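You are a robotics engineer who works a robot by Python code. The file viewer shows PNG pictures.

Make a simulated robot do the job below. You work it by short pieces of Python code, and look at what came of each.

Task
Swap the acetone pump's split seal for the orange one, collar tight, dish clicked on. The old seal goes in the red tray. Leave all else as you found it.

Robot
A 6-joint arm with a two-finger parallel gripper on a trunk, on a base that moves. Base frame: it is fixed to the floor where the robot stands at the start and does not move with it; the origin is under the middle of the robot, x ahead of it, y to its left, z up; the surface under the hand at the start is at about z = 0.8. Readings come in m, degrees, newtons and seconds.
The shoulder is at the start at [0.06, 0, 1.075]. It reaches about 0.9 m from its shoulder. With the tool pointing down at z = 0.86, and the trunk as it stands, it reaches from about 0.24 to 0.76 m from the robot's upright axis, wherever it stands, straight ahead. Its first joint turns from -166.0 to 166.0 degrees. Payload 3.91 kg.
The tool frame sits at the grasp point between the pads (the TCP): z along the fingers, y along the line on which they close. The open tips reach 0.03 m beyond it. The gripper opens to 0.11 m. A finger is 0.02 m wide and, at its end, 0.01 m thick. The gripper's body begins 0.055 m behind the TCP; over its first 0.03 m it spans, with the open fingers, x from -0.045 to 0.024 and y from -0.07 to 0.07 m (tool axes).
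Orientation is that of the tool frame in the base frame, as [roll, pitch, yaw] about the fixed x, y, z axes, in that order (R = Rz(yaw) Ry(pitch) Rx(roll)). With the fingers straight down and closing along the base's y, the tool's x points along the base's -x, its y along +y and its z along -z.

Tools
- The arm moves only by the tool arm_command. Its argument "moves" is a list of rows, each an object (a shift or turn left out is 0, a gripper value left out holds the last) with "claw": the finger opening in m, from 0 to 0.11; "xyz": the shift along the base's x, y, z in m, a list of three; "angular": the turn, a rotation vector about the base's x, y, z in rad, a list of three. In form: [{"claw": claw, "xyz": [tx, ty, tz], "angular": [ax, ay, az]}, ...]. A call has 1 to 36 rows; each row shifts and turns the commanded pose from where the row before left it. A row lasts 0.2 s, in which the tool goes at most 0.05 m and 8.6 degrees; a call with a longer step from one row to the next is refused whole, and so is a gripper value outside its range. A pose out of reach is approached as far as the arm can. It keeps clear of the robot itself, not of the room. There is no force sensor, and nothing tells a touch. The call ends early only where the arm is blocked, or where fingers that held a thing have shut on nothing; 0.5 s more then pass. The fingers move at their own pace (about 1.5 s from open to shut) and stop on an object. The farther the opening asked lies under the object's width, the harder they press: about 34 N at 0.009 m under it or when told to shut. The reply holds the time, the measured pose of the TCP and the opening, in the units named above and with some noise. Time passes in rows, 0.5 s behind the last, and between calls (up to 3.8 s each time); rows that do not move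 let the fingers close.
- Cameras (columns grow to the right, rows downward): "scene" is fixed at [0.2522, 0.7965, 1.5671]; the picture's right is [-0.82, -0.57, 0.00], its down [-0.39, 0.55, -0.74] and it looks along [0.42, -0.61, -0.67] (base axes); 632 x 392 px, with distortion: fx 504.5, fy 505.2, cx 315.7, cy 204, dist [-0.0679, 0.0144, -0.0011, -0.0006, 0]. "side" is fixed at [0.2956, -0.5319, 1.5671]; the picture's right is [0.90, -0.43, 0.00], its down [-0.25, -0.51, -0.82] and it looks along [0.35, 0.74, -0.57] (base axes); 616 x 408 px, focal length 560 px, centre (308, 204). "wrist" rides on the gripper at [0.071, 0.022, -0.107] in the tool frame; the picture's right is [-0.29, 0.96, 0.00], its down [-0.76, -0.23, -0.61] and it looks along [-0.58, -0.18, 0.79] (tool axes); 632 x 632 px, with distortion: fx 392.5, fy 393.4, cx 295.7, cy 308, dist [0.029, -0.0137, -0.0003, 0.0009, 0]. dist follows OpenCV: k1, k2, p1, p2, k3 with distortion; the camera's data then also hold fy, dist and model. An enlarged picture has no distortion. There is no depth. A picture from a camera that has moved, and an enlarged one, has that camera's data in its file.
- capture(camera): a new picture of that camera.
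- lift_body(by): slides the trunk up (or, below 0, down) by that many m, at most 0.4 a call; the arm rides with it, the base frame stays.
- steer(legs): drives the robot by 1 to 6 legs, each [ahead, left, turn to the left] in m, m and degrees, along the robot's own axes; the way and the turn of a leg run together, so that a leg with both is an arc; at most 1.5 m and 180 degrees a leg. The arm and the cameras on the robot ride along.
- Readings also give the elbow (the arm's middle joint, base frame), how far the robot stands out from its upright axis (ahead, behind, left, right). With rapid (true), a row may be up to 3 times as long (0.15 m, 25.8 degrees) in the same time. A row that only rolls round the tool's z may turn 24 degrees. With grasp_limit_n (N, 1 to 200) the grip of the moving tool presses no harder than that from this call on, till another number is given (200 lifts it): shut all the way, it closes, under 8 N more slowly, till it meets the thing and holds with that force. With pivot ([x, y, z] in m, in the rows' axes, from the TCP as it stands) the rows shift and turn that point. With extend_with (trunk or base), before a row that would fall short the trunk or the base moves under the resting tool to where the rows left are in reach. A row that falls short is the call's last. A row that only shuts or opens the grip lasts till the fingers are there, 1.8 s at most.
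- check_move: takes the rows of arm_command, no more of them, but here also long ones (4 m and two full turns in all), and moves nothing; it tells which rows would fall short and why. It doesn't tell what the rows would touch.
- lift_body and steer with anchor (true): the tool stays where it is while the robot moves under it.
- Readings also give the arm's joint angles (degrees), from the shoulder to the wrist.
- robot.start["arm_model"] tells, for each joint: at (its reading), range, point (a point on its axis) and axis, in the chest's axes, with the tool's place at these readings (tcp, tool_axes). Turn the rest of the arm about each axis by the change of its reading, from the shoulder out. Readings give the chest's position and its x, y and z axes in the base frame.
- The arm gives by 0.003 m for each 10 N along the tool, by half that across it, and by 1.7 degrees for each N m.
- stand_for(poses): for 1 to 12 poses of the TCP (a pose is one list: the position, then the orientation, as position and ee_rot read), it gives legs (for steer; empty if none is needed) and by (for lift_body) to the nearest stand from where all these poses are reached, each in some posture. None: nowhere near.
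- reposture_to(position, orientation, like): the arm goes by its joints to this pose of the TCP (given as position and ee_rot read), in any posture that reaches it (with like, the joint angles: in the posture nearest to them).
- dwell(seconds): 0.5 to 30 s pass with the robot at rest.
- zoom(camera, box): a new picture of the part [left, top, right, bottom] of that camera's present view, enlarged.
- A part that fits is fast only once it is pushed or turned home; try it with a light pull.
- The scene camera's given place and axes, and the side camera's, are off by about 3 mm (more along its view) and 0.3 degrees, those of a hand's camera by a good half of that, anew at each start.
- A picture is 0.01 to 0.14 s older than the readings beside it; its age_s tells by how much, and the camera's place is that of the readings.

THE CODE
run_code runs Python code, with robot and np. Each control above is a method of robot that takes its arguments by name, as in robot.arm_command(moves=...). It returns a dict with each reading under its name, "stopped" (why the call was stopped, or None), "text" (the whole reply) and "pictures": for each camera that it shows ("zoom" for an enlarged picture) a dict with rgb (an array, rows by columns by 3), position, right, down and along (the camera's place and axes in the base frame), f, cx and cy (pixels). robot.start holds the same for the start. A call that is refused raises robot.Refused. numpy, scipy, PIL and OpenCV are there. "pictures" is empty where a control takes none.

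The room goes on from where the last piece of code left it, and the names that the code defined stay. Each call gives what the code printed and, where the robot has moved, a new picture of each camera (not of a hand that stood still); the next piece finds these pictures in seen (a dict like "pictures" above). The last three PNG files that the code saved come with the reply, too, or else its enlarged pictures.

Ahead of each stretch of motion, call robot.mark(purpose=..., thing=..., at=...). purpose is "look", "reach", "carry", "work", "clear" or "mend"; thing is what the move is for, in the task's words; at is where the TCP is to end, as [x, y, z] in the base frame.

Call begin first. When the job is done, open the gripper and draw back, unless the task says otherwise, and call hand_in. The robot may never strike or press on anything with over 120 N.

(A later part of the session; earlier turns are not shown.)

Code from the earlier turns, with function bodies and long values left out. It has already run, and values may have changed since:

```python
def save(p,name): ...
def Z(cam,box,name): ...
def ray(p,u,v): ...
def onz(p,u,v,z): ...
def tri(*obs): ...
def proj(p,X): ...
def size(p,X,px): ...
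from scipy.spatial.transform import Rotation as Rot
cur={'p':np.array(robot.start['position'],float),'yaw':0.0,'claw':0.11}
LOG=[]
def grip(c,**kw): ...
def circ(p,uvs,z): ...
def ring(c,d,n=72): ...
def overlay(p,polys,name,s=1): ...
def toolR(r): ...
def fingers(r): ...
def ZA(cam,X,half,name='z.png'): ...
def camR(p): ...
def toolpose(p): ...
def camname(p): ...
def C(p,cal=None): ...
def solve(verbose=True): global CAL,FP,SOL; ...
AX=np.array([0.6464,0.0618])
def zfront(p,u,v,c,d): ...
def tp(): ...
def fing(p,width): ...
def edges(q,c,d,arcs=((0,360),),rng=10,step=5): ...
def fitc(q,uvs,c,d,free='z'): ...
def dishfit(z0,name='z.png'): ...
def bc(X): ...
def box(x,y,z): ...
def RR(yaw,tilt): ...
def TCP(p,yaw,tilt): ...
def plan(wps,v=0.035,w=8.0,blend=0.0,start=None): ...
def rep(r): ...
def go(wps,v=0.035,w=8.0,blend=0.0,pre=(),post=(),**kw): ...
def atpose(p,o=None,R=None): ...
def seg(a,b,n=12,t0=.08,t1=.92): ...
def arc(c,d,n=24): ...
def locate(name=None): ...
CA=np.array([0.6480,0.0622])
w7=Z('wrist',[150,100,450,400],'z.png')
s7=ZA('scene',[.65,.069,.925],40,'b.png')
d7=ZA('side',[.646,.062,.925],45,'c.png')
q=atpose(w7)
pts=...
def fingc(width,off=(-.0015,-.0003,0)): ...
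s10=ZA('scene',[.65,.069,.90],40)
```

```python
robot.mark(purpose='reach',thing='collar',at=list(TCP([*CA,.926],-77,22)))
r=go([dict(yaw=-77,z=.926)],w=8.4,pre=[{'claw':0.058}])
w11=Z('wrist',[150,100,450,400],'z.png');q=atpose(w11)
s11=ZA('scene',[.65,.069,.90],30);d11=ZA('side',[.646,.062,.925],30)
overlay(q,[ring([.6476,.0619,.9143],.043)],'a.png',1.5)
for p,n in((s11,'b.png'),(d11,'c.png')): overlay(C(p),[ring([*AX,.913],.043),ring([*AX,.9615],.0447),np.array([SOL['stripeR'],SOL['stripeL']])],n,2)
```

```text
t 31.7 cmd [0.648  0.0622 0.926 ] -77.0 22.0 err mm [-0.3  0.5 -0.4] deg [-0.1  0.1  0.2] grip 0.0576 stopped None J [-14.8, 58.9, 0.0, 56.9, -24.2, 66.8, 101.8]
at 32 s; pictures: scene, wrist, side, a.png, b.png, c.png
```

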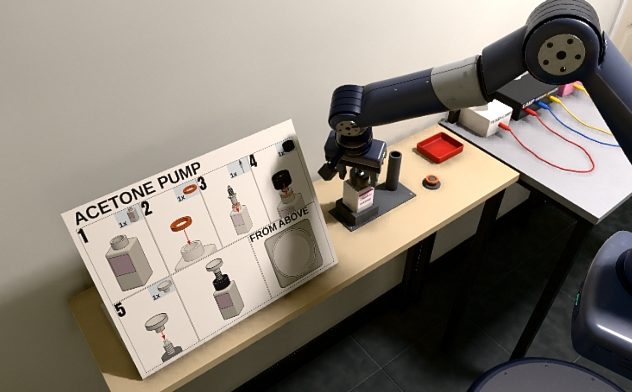

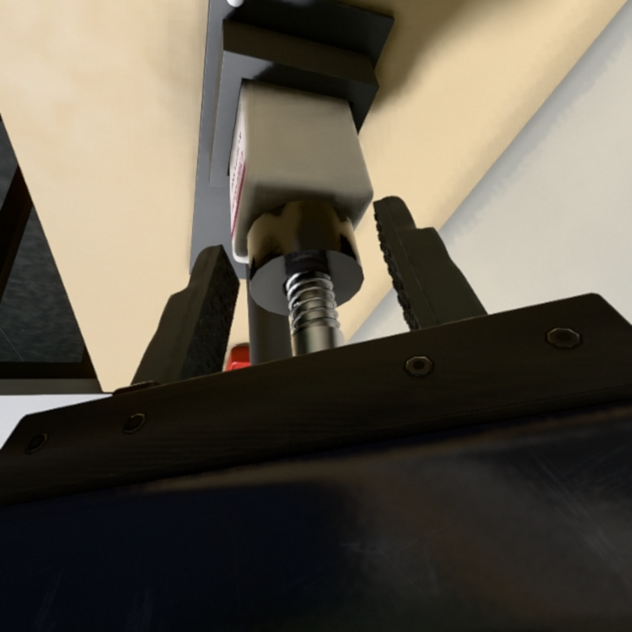

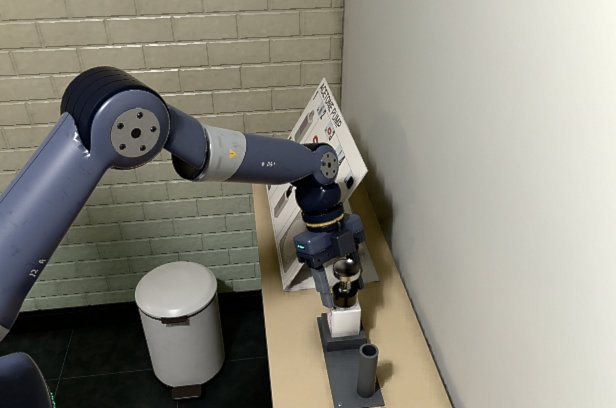

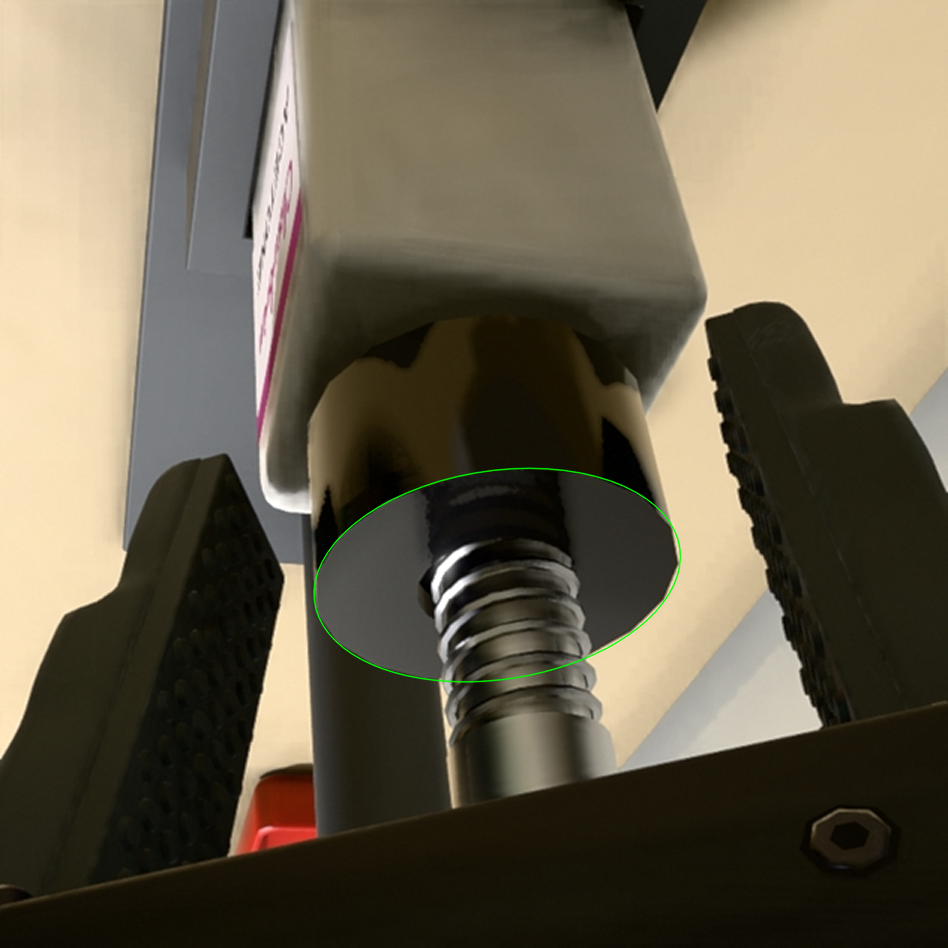

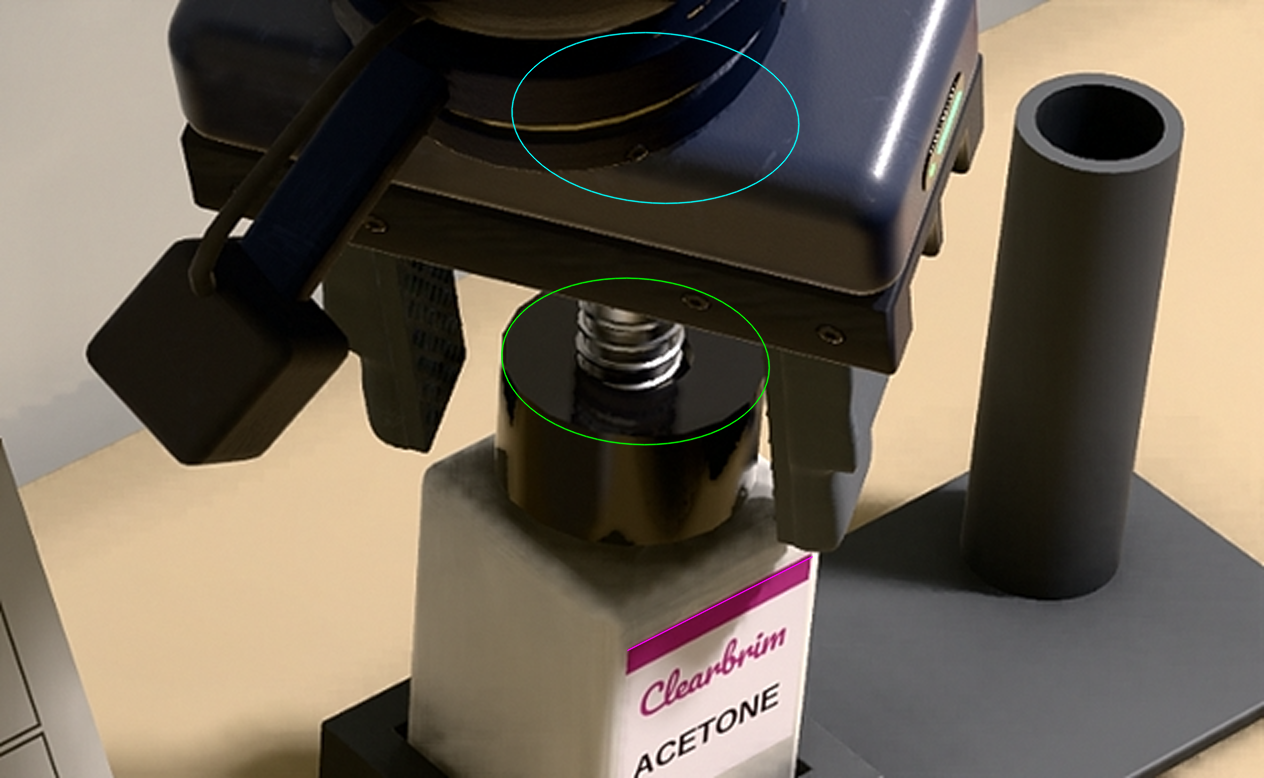

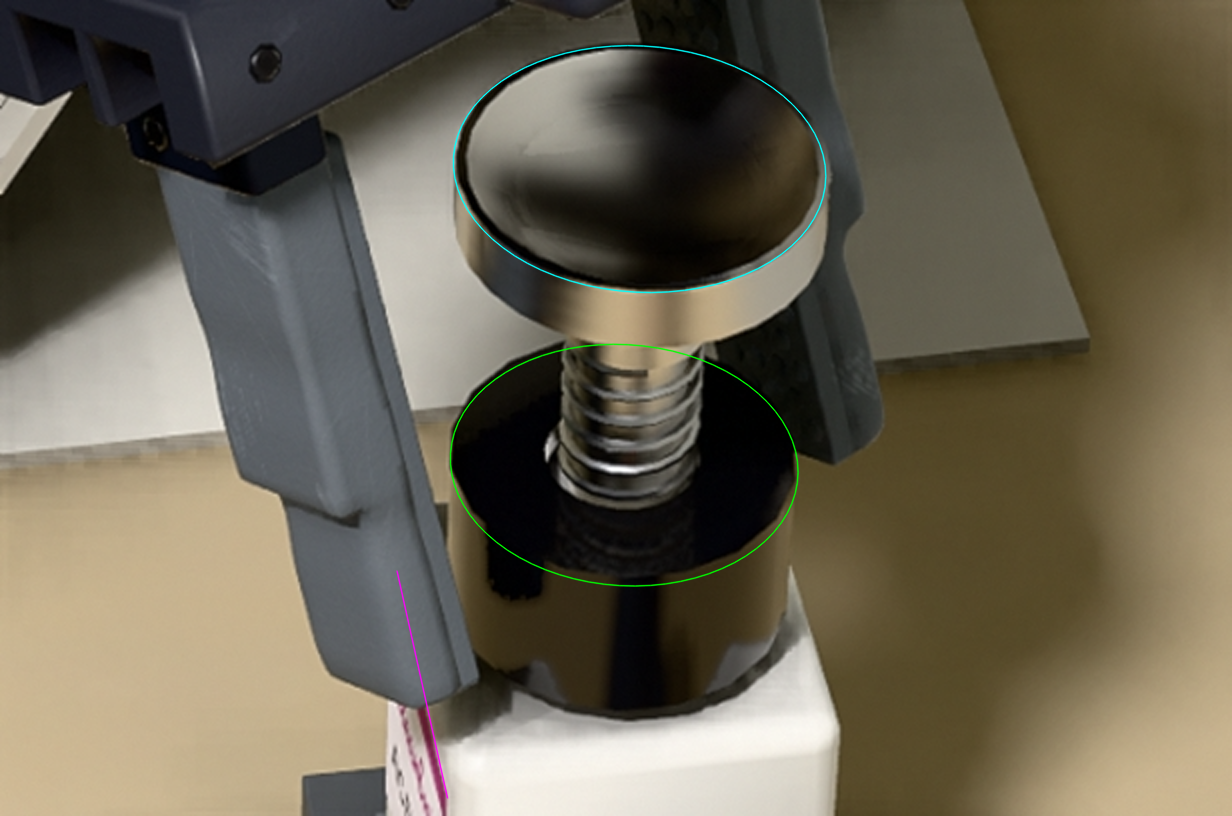

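```python
robot.mark(purpose='work',thing='collar',at=list(TCP([*CA,.929],103,22)))
r=go([dict(yaw=60,z=.9266),dict(yaw=103,z=.929)],w=7.5,pre=[{'claw':0.0}])
w12=Z('wrist',[150,100,450,400],'a.png')
s12=ZA('scene',[.65,.069,.90],30)
overlay(C(s12),[ring([*AX,.913],.043),ring([*AX,.9615],.0447),np.array([SOL['stripeR'],SOL['stripeL']])],'b.png',2)
```

```text
t 37.7 cmd [0.648  0.0622 0.929 ] 103.0 22.0 err mm [-1.6 -0.4  0.5] deg [-0.1 -0.  -0. ] grip 0.0409 stopped None J [2.4, 62.0, 0.0, 50.3, 21.9, 75.0, -112.4]
at 38 s; pictures: scene, wrist, side, a.png, z.png, b.png
```

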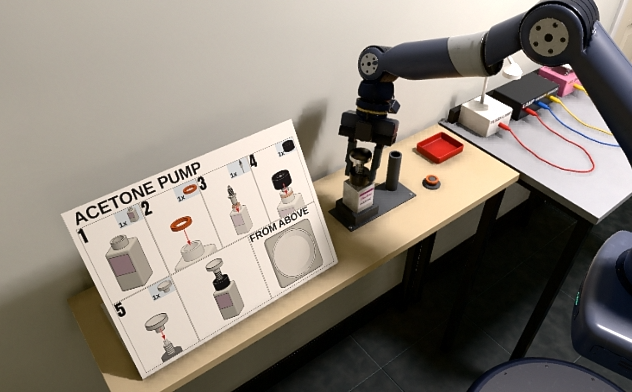

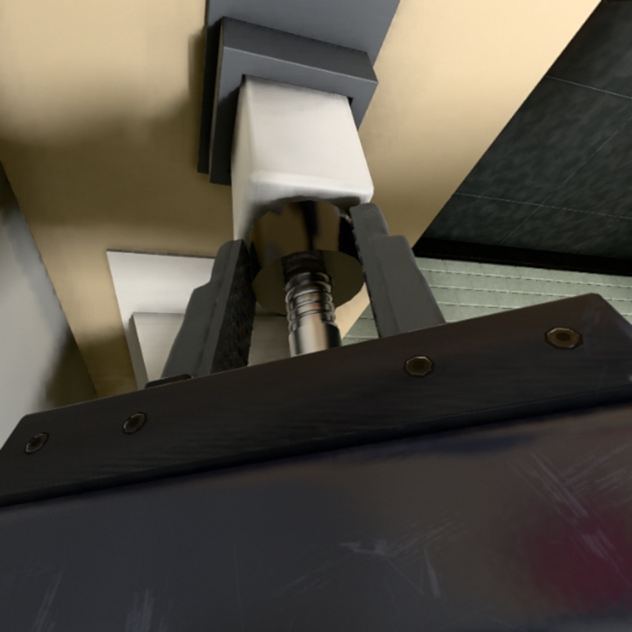

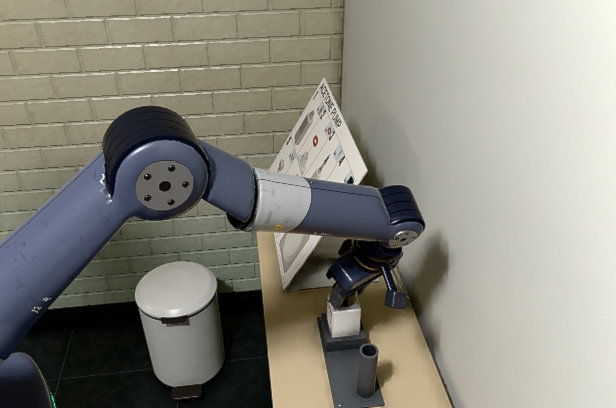

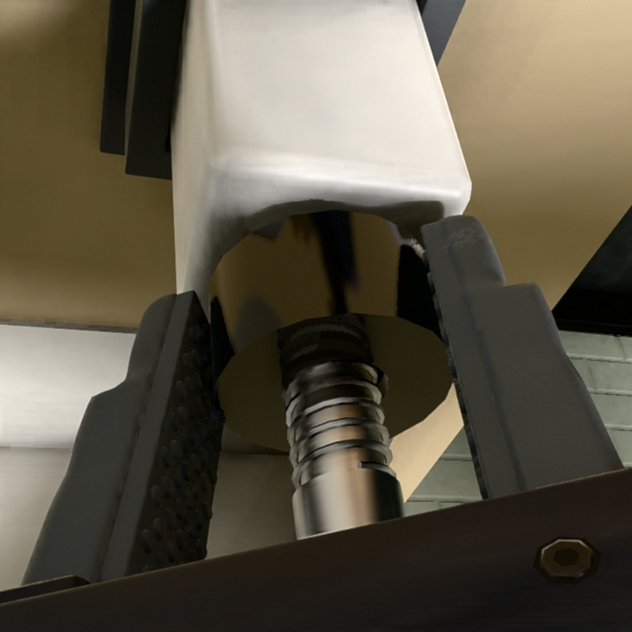

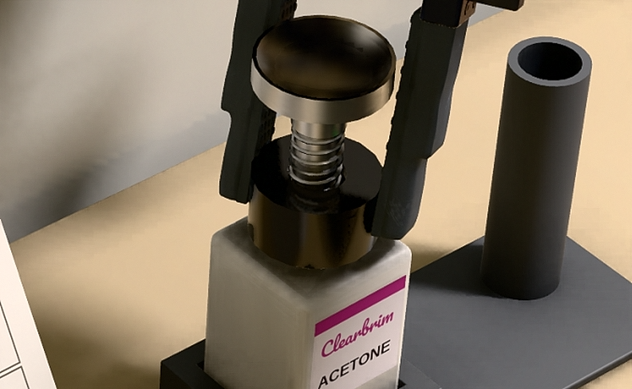

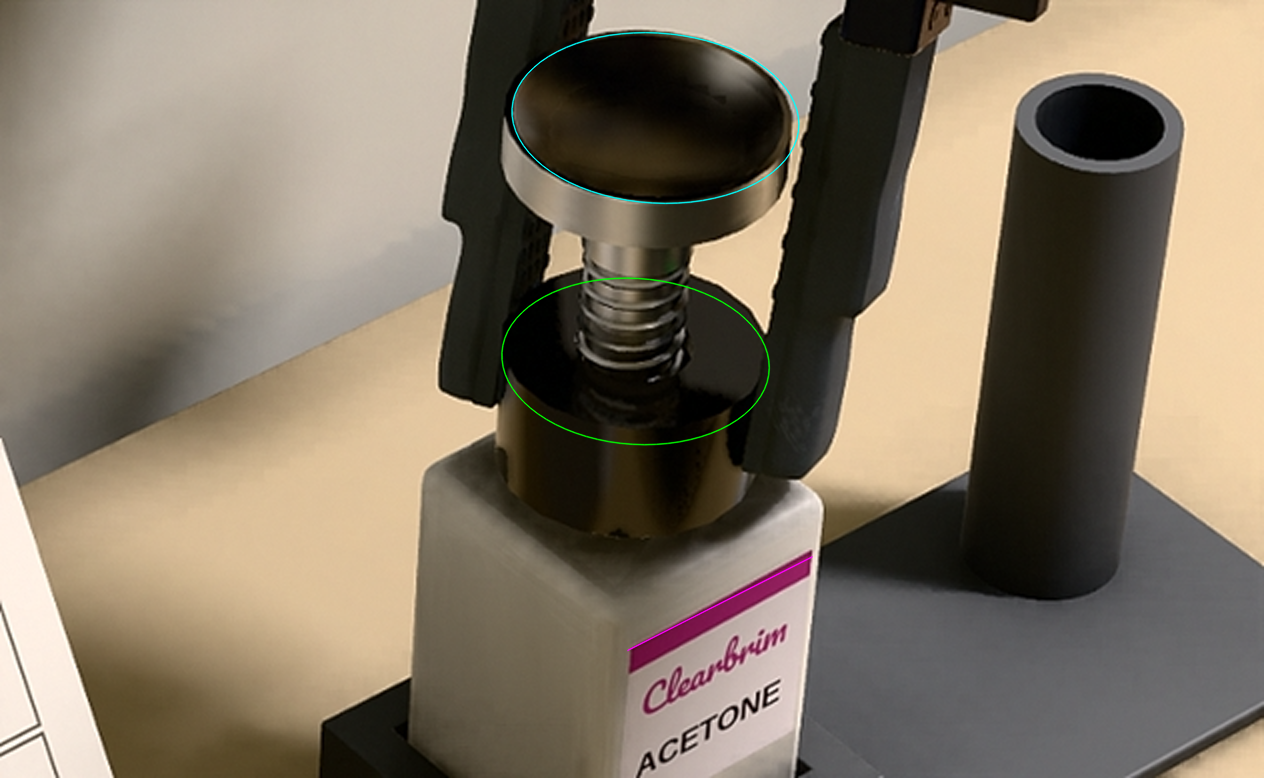

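```python
robot.mark(purpose='work',thing='collar',at=list(TCP([*CA,.932],103,22)))
r=go([dict(z=.932)],v=.002)
w13=Z('wrist',[150,100,450,400],'a.png')
s13=ZA('scene',[.65,.069,.90],30)
overlay(C(s13),[ring([*AX,.913],.043),ring([*AX,.9615],.0447),np.array([SOL['stripeR'],SOL['stripeL']])],'b.png',2)
```

```text
t 38.5 cmd [0.648  0.0622 0.932 ] 103.0 22.0 err mm [-0.3 -0.2  0.3] deg [-0.   0.2  0.1] grip 0.0409 stopped None J [2.4, 61.8, 0.0, 50.1, 21.9, 75.3, -112.2]
at 38 s; pictures: scene, wrist, side, a.png, z.png, b.png
```

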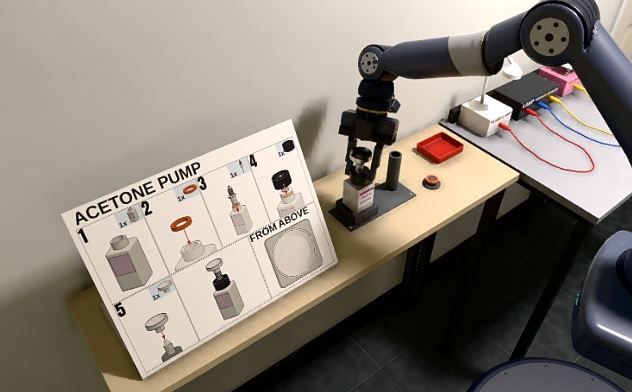

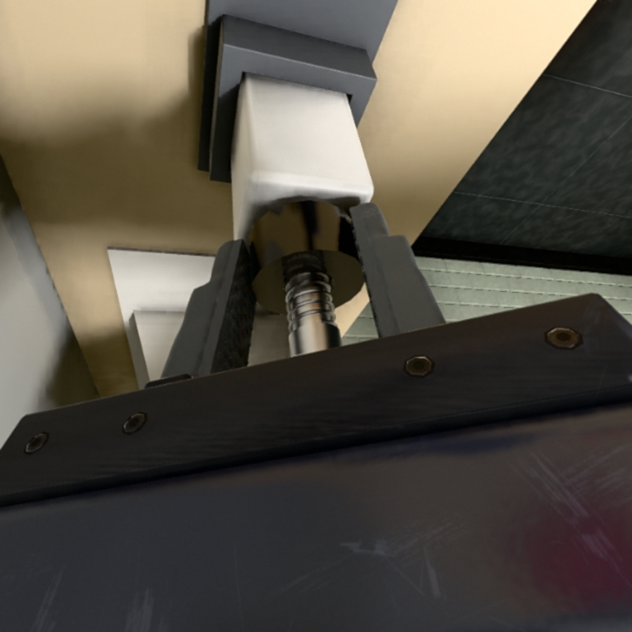

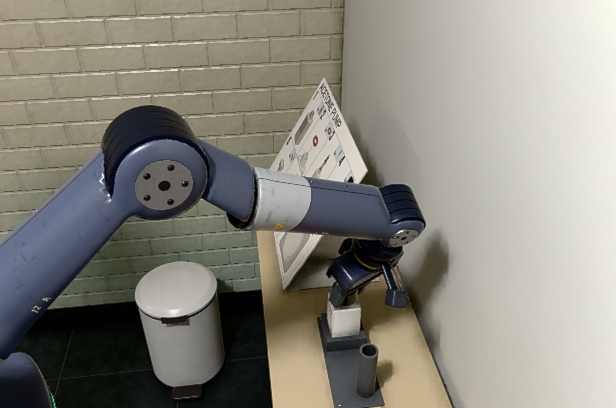

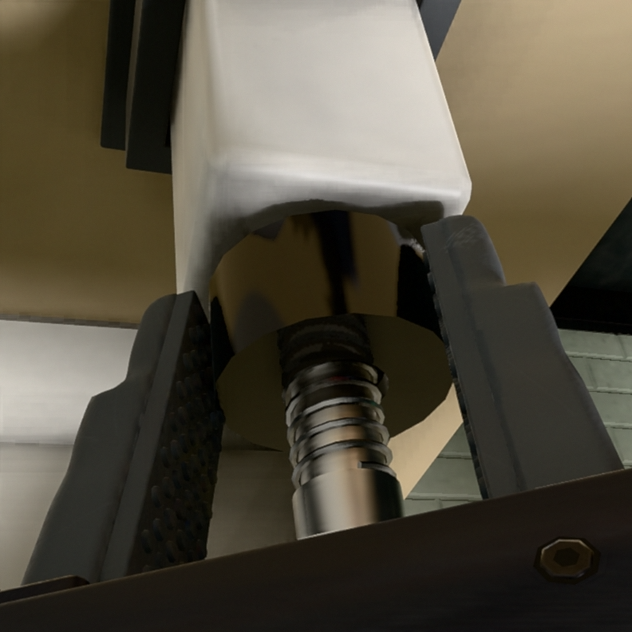

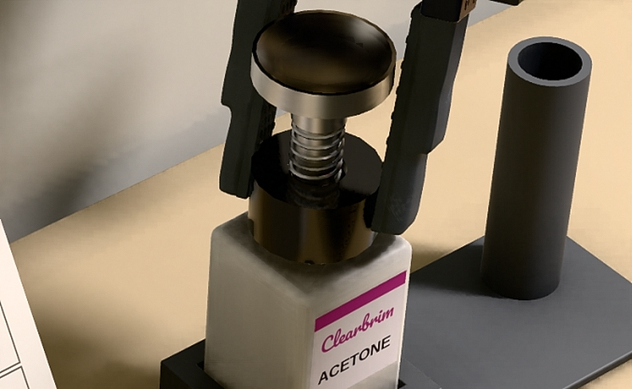

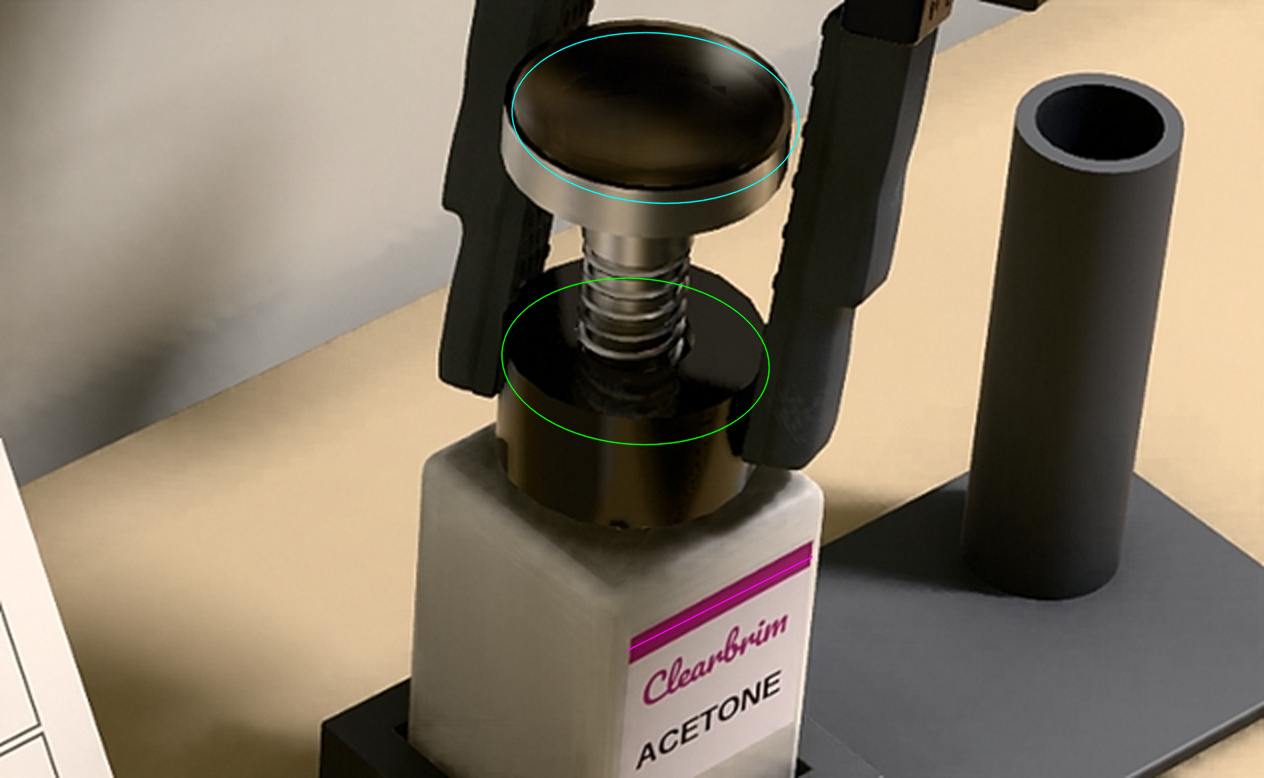

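```python
robot.mark(purpose='reach',thing='collar',at=list(TCP([*CA,.926],-77,22)))
go([dict(z=.928)],v=.004,post=[{'claw':0.058}])
go([dict(yaw=-77,z=.926)],w=8.4)
d14=ZA('side',[.646,.062,.925],30)
REF=[ring([*AX,.913],.043),ring([*AX,.9615],.0447),np.array([SOL['stripeR'],SOL['stripeL']])]
robot.mark(purpose='work',thing='collar',at=list(TCP([*CA,.931],103,22)))
r=go([dict(yaw=60,z=.927),dict(yaw=103,z=.931)],w=7.5,pre=[{'claw':0.0}])
w15=Z('wrist',[150,100,450,400],'z.png')
s15=ZA('scene',[.65,.069,.90],30)
save(w15,'a.png');overlay(C(s15),REF,'b.png',2);overlay(C(d14),REF,'c.png',2)
```

```text
t 39.5 cmd [0.648  0.0622 0.928 ] 103.0 22.0 err mm [ 0.7 -0.9 -0.5] deg [-0.1  0.3  0.1] grip 0.0579 stopped None J [2.4, 62.2, 0.0, 50.0, 21.9, 75.2, -112.3]
t 44.6 cmd [0.648  0.0622 0.926 ] -77.0 22.0 err mm [-0.3  1.7 -0.4] deg [-0.3 -0.1 -0.2] grip 0.0579 stopped None J [-14.9, 59.1, 0.0, 56.9, -24.3, 66.8, 102.3]
t 50.6 cmd [0.648  0.0622 0.931 ] 103.0 22.0 err mm [-0.4 -0.7 -0.4] deg [0.4 0.3 0.2] grip 0.0406 stopped None J [2.6, 62.0, 0.0, 49.9, 22.3, 75.7, -112.6]
at 51 s; pictures: scene, wrist, side, a.png, b.png, c.png
```

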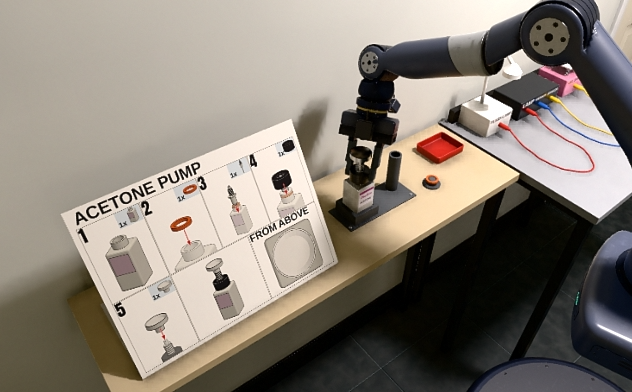

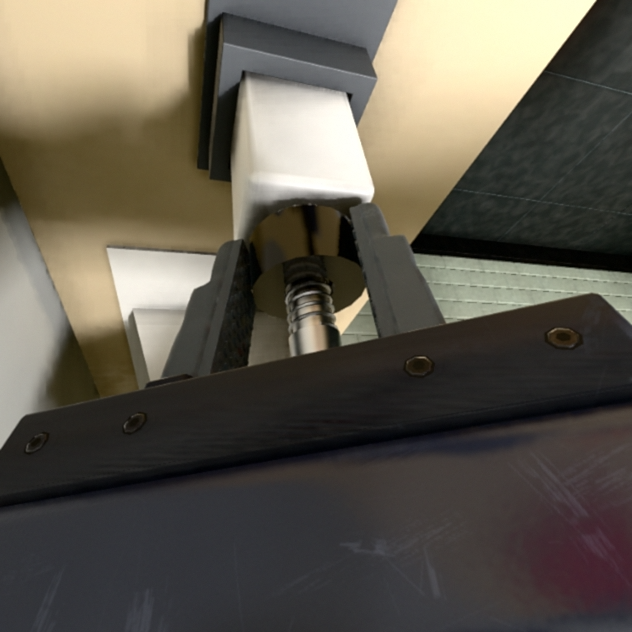

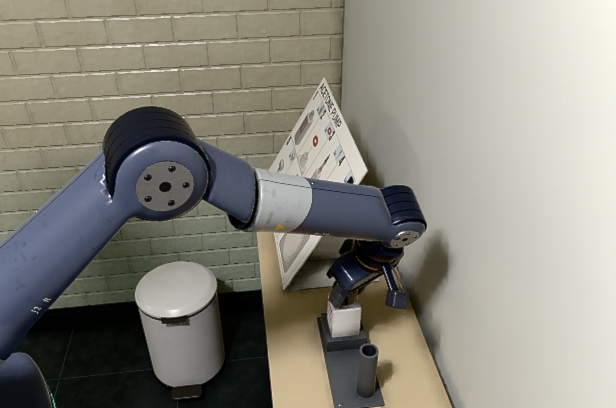

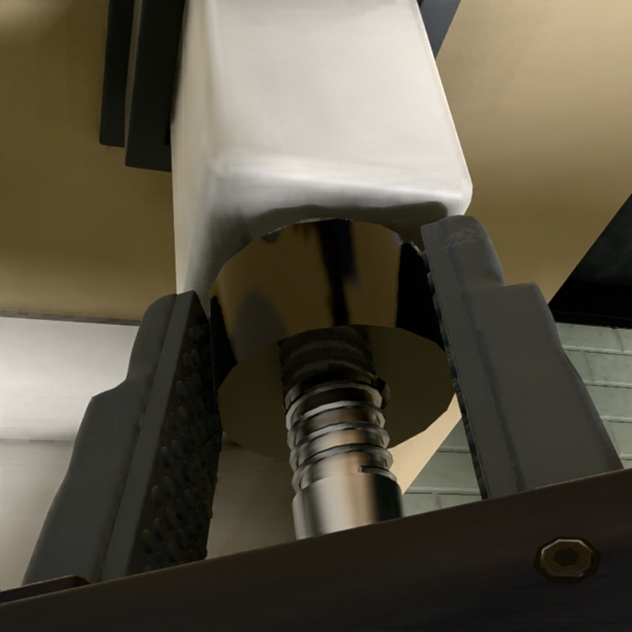

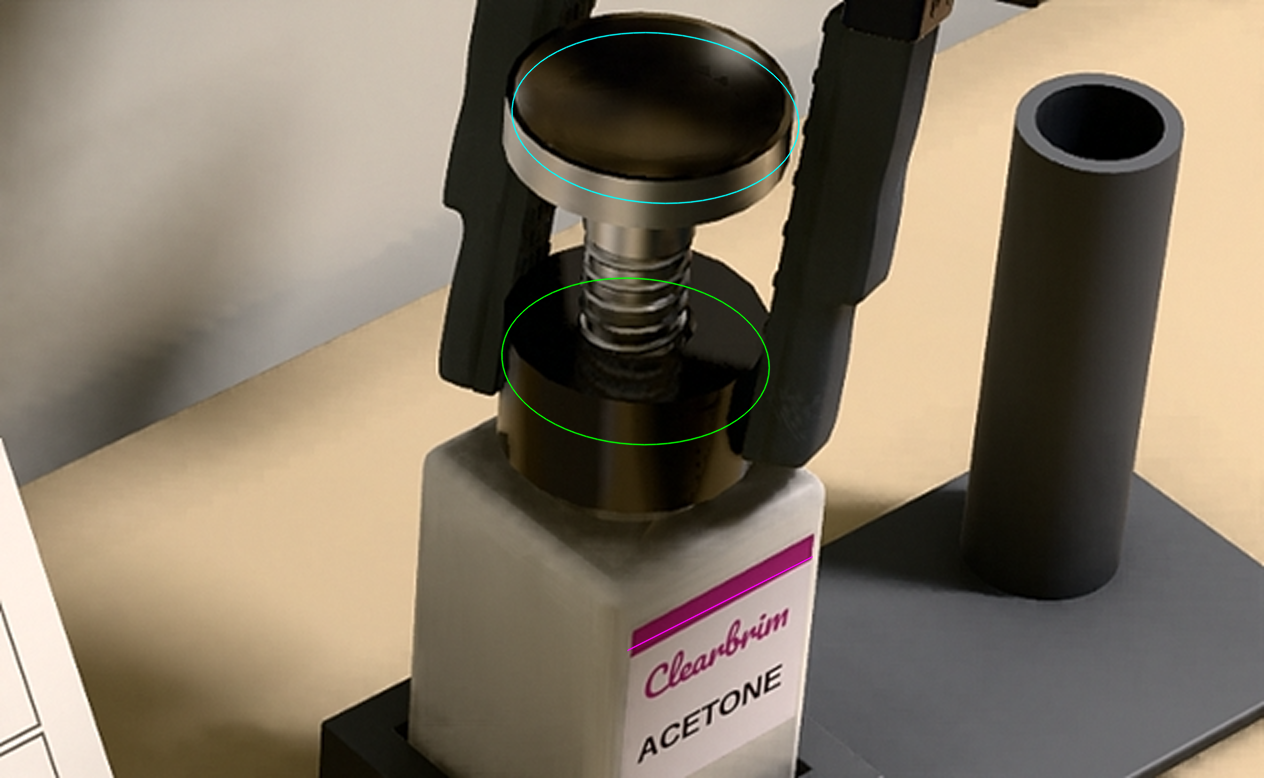

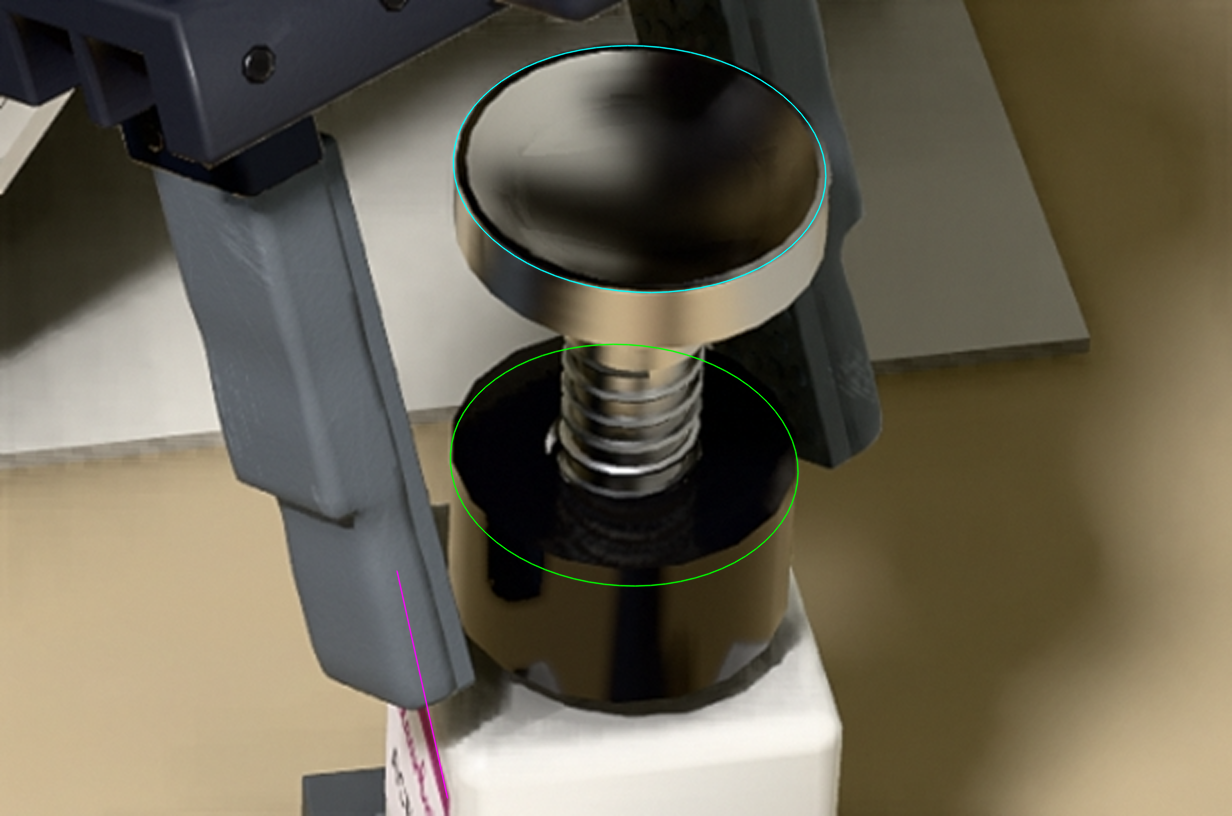

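```python
robot.mark(purpose='reach',thing='collar',at=list(TCP([*CA,.926],-77,22)))
go([dict(z=.927)],v=.004,post=[{'claw':0.058}])
go([dict(yaw=-77,z=.926)],w=8.4)
d16=ZA('side',[.646,.062,.925],30)
robot.mark(purpose='work',thing='collar',at=list(TCP([*CA,.931],103,22)))
r=go([dict(yaw=60,z=.927),dict(yaw=103,z=.931)],w=7.5,pre=[{'claw':0.0}])
w17=Z('wrist',[150,100,450,400],'z.png')
s17=ZA('scene',[.65,.069,.90],30)
save(w17,'a.png');overlay(C(s17),REF,'b.png',2);overlay(C(d16),REF,'c.png',2)
```

```text
t 51.7 cmd [0.648  0.0622 0.927 ] 103.0 22.0 err mm [-1.7 -0.7  1.3] deg [-0.   0.1 -0.1] grip 0.0579 stopped None J [2.4, 62.1, 0.0, 50.3, 22.0, 74.9, -112.5]
t 56.8 cmd [0.648  0.0622 0.926 ] -77.0 22.0 err mm [-1.5  0.4  1.1] deg [-0.3  0.   0.3] grip 0.0579 stopped None J [-14.9, 58.9, 0.0, 56.9, -24.3, 67.0, 101.9]
t 62.8 cmd [0.648  0.0622 0.931 ] 103.0 22.0 err mm [-0.1 -0.4  3.4] deg [0.2 0.3 0. ] grip 0.0404 stopped None J [2.5, 61.8, 0.0, 49.9, 22.2, 75.8, -112.4]
at 63 s; pictures: scene, wrist, side, a.png, b.png, c.png
```

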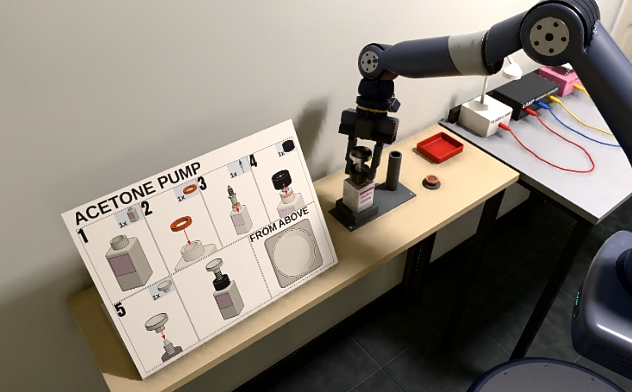

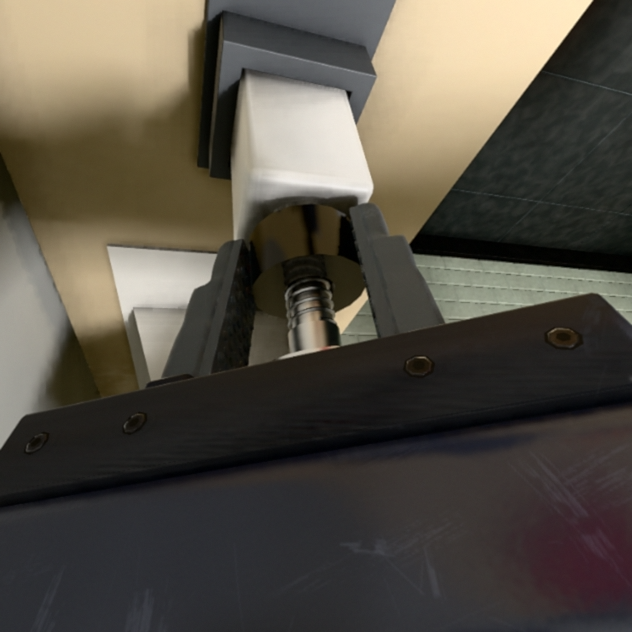

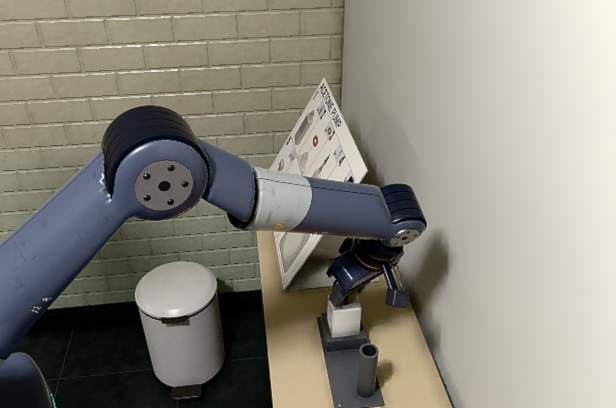

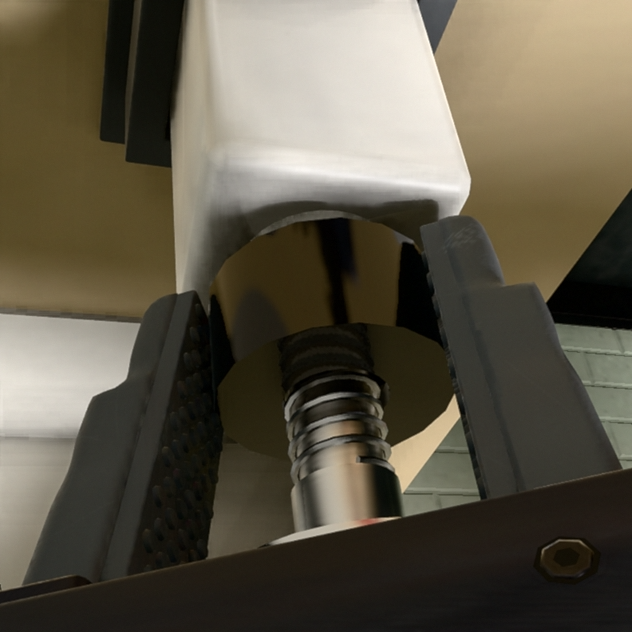

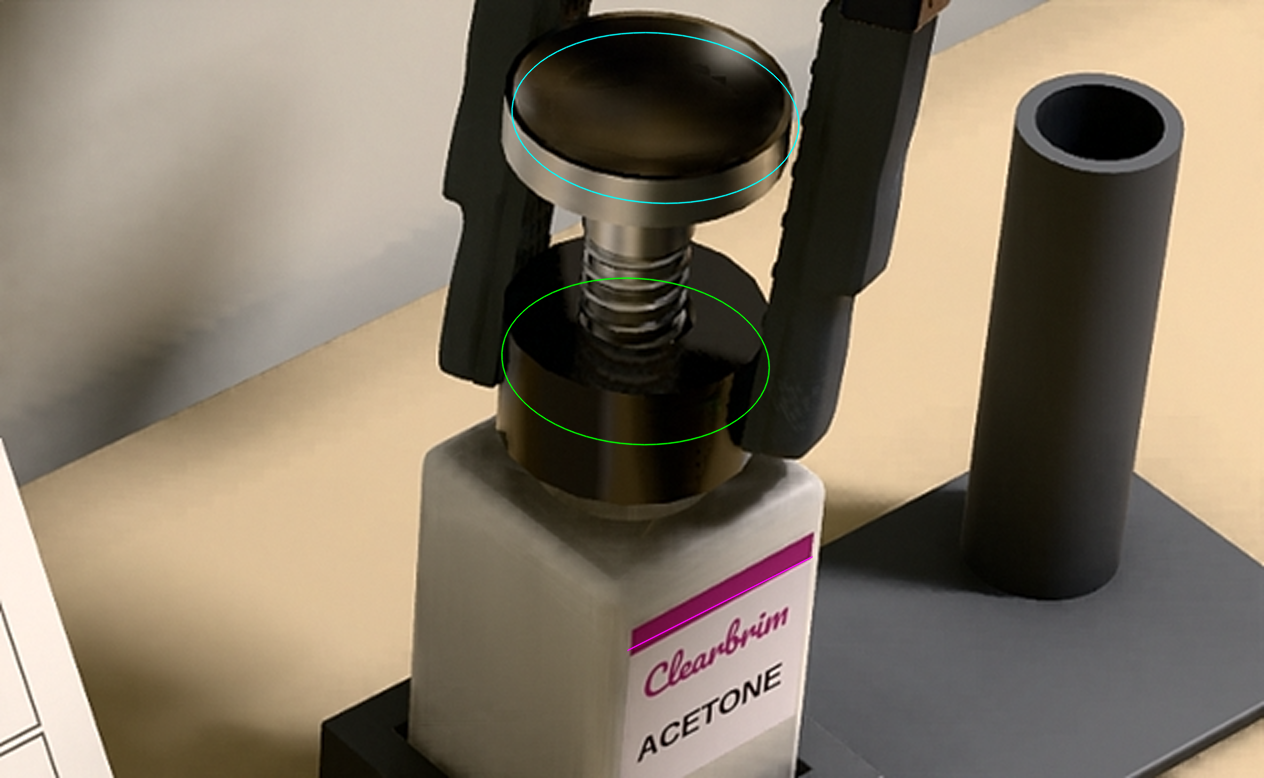

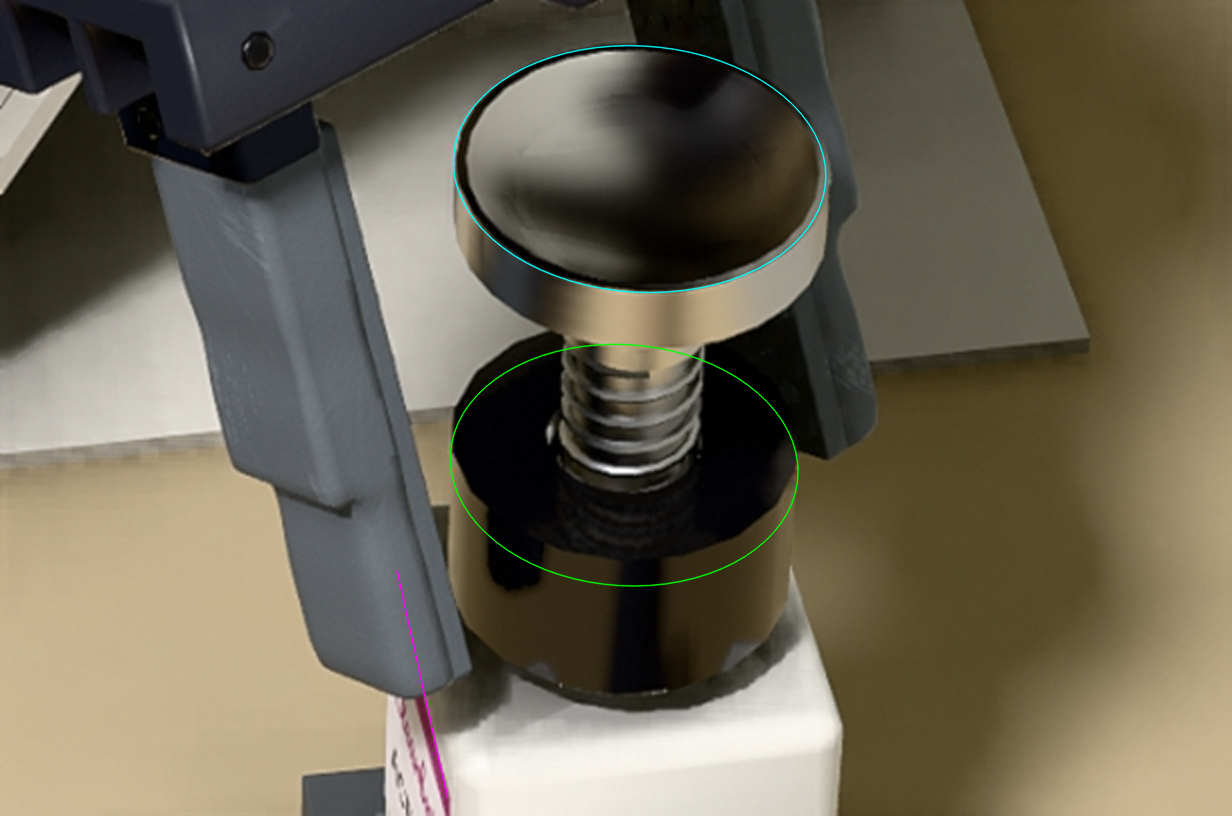

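```python
cur['e']=np.zeros(3)
def sync(gain=0.8):
    p=robot.capture(camera='wrist')['pictures']['wrist']; o,R=toolpose(p); r=LOG[-1]
    o=(o+np.array(r['position']))/2; R=Rot.from_matrix([R,toolR(r)]).mean().as_matrix()
    d=o-TCP(cur['p'],cur['yaw'],cur['tilt']); e=Rot.from_matrix(R@RR(cur['yaw'],cur['tilt']).T).as_rotvec()
    cur['p']=cur['p']+gain*d; cur['e']=0.5*e
    print('  sync mm',(d*1000).round(1),'deg',np.degrees(e).round(2))
_plan=plan
def plan(wps,v=0.035,w=8.0,blend=0.0,start=None):
    rows,out=_plan(wps,v,w,blend,start)
    if start is None:
        rows[0]['angular']=[float(x) for x in (Rot.from_rotvec(rows[0]['angular'])*Rot.from_rotvec(-cur['e'])).as_rotvec()]
        cur['e']=np.zeros(3)
    return rows,out
sync()
robot.mark(purpose='reach',thing='collar',at=list(TCP([*CA,.927],-77,22)))
go([dict(d=[0,0,-.0045])],v=.004,post=[{'claw':0.058}]); sync()
go([dict(yaw=-77,p=[*CA,.927])],w=8.4); sync()
d18=ZA('side',[.646,.062,.925],30)
robot.mark(purpose='work',thing='collar',at=list(TCP([*CA,.932],103,22)))
z0=cur['p'][2]
r=go([dict(yaw=60,p=[*CA,z0+.0012]),dict(yaw=103,z=z0+.004)],w=7.5,pre=[{'claw':0.0}]); sync()
w19=Z('wrist',[150,100,450,400],'z.png')
s19=ZA('scene',[.65,.069,.90],30)
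save(w19,'a.png');overlay(C(s19),REF,'b.png',2);overlay(C(d18),REF,'c.png',2)
```

```text
sync mm [0.  0.8 2.4] deg [ 0.25  0.33 -0.  ]
t 63.8 cmd [0.648  0.0629 0.9284] 103.0 22.0 err mm [-0.8 -0.   0.9] deg [-0.   0.2 -0. ] grip 0.0583 stopped None J [2.4, 62.1, 0.0, 50.1, 21.9, 75.1, -112.4]
  sync mm [-0.3 -0.2  0.6] deg [-0.04  0.2  -0.03]
t 68.8 cmd [0.648  0.0622 0.927 ] -77.0 22.0 err mm [-1.6  0.1 -1. ] deg [-0.4  0.3  0. ] grip 0.0583 stopped None J [-14.8, 59.0, 0.0, 57.0, -24.1, 67.0, 101.7]
  sync mm [-1.4 -0.1 -1.3] deg [-0.26  0.27  0.12]
t 74.9 cmd [0.648  0.0622 0.9299] 103.0 22.0 err mm [-0.4 -1.4  1.6] deg [-0.   0.2  0.2] grip 0.0404 stopped None J [2.5, 62.1, 0.0, 49.6, 21.8, 75.7, -112.4]
  sync mm [ 0.2 -1.1  1.8] deg [-0.07  0.18  0.15]
at 75 s; pictures: scene, wrist, side, a.png, b.png, c.png
```

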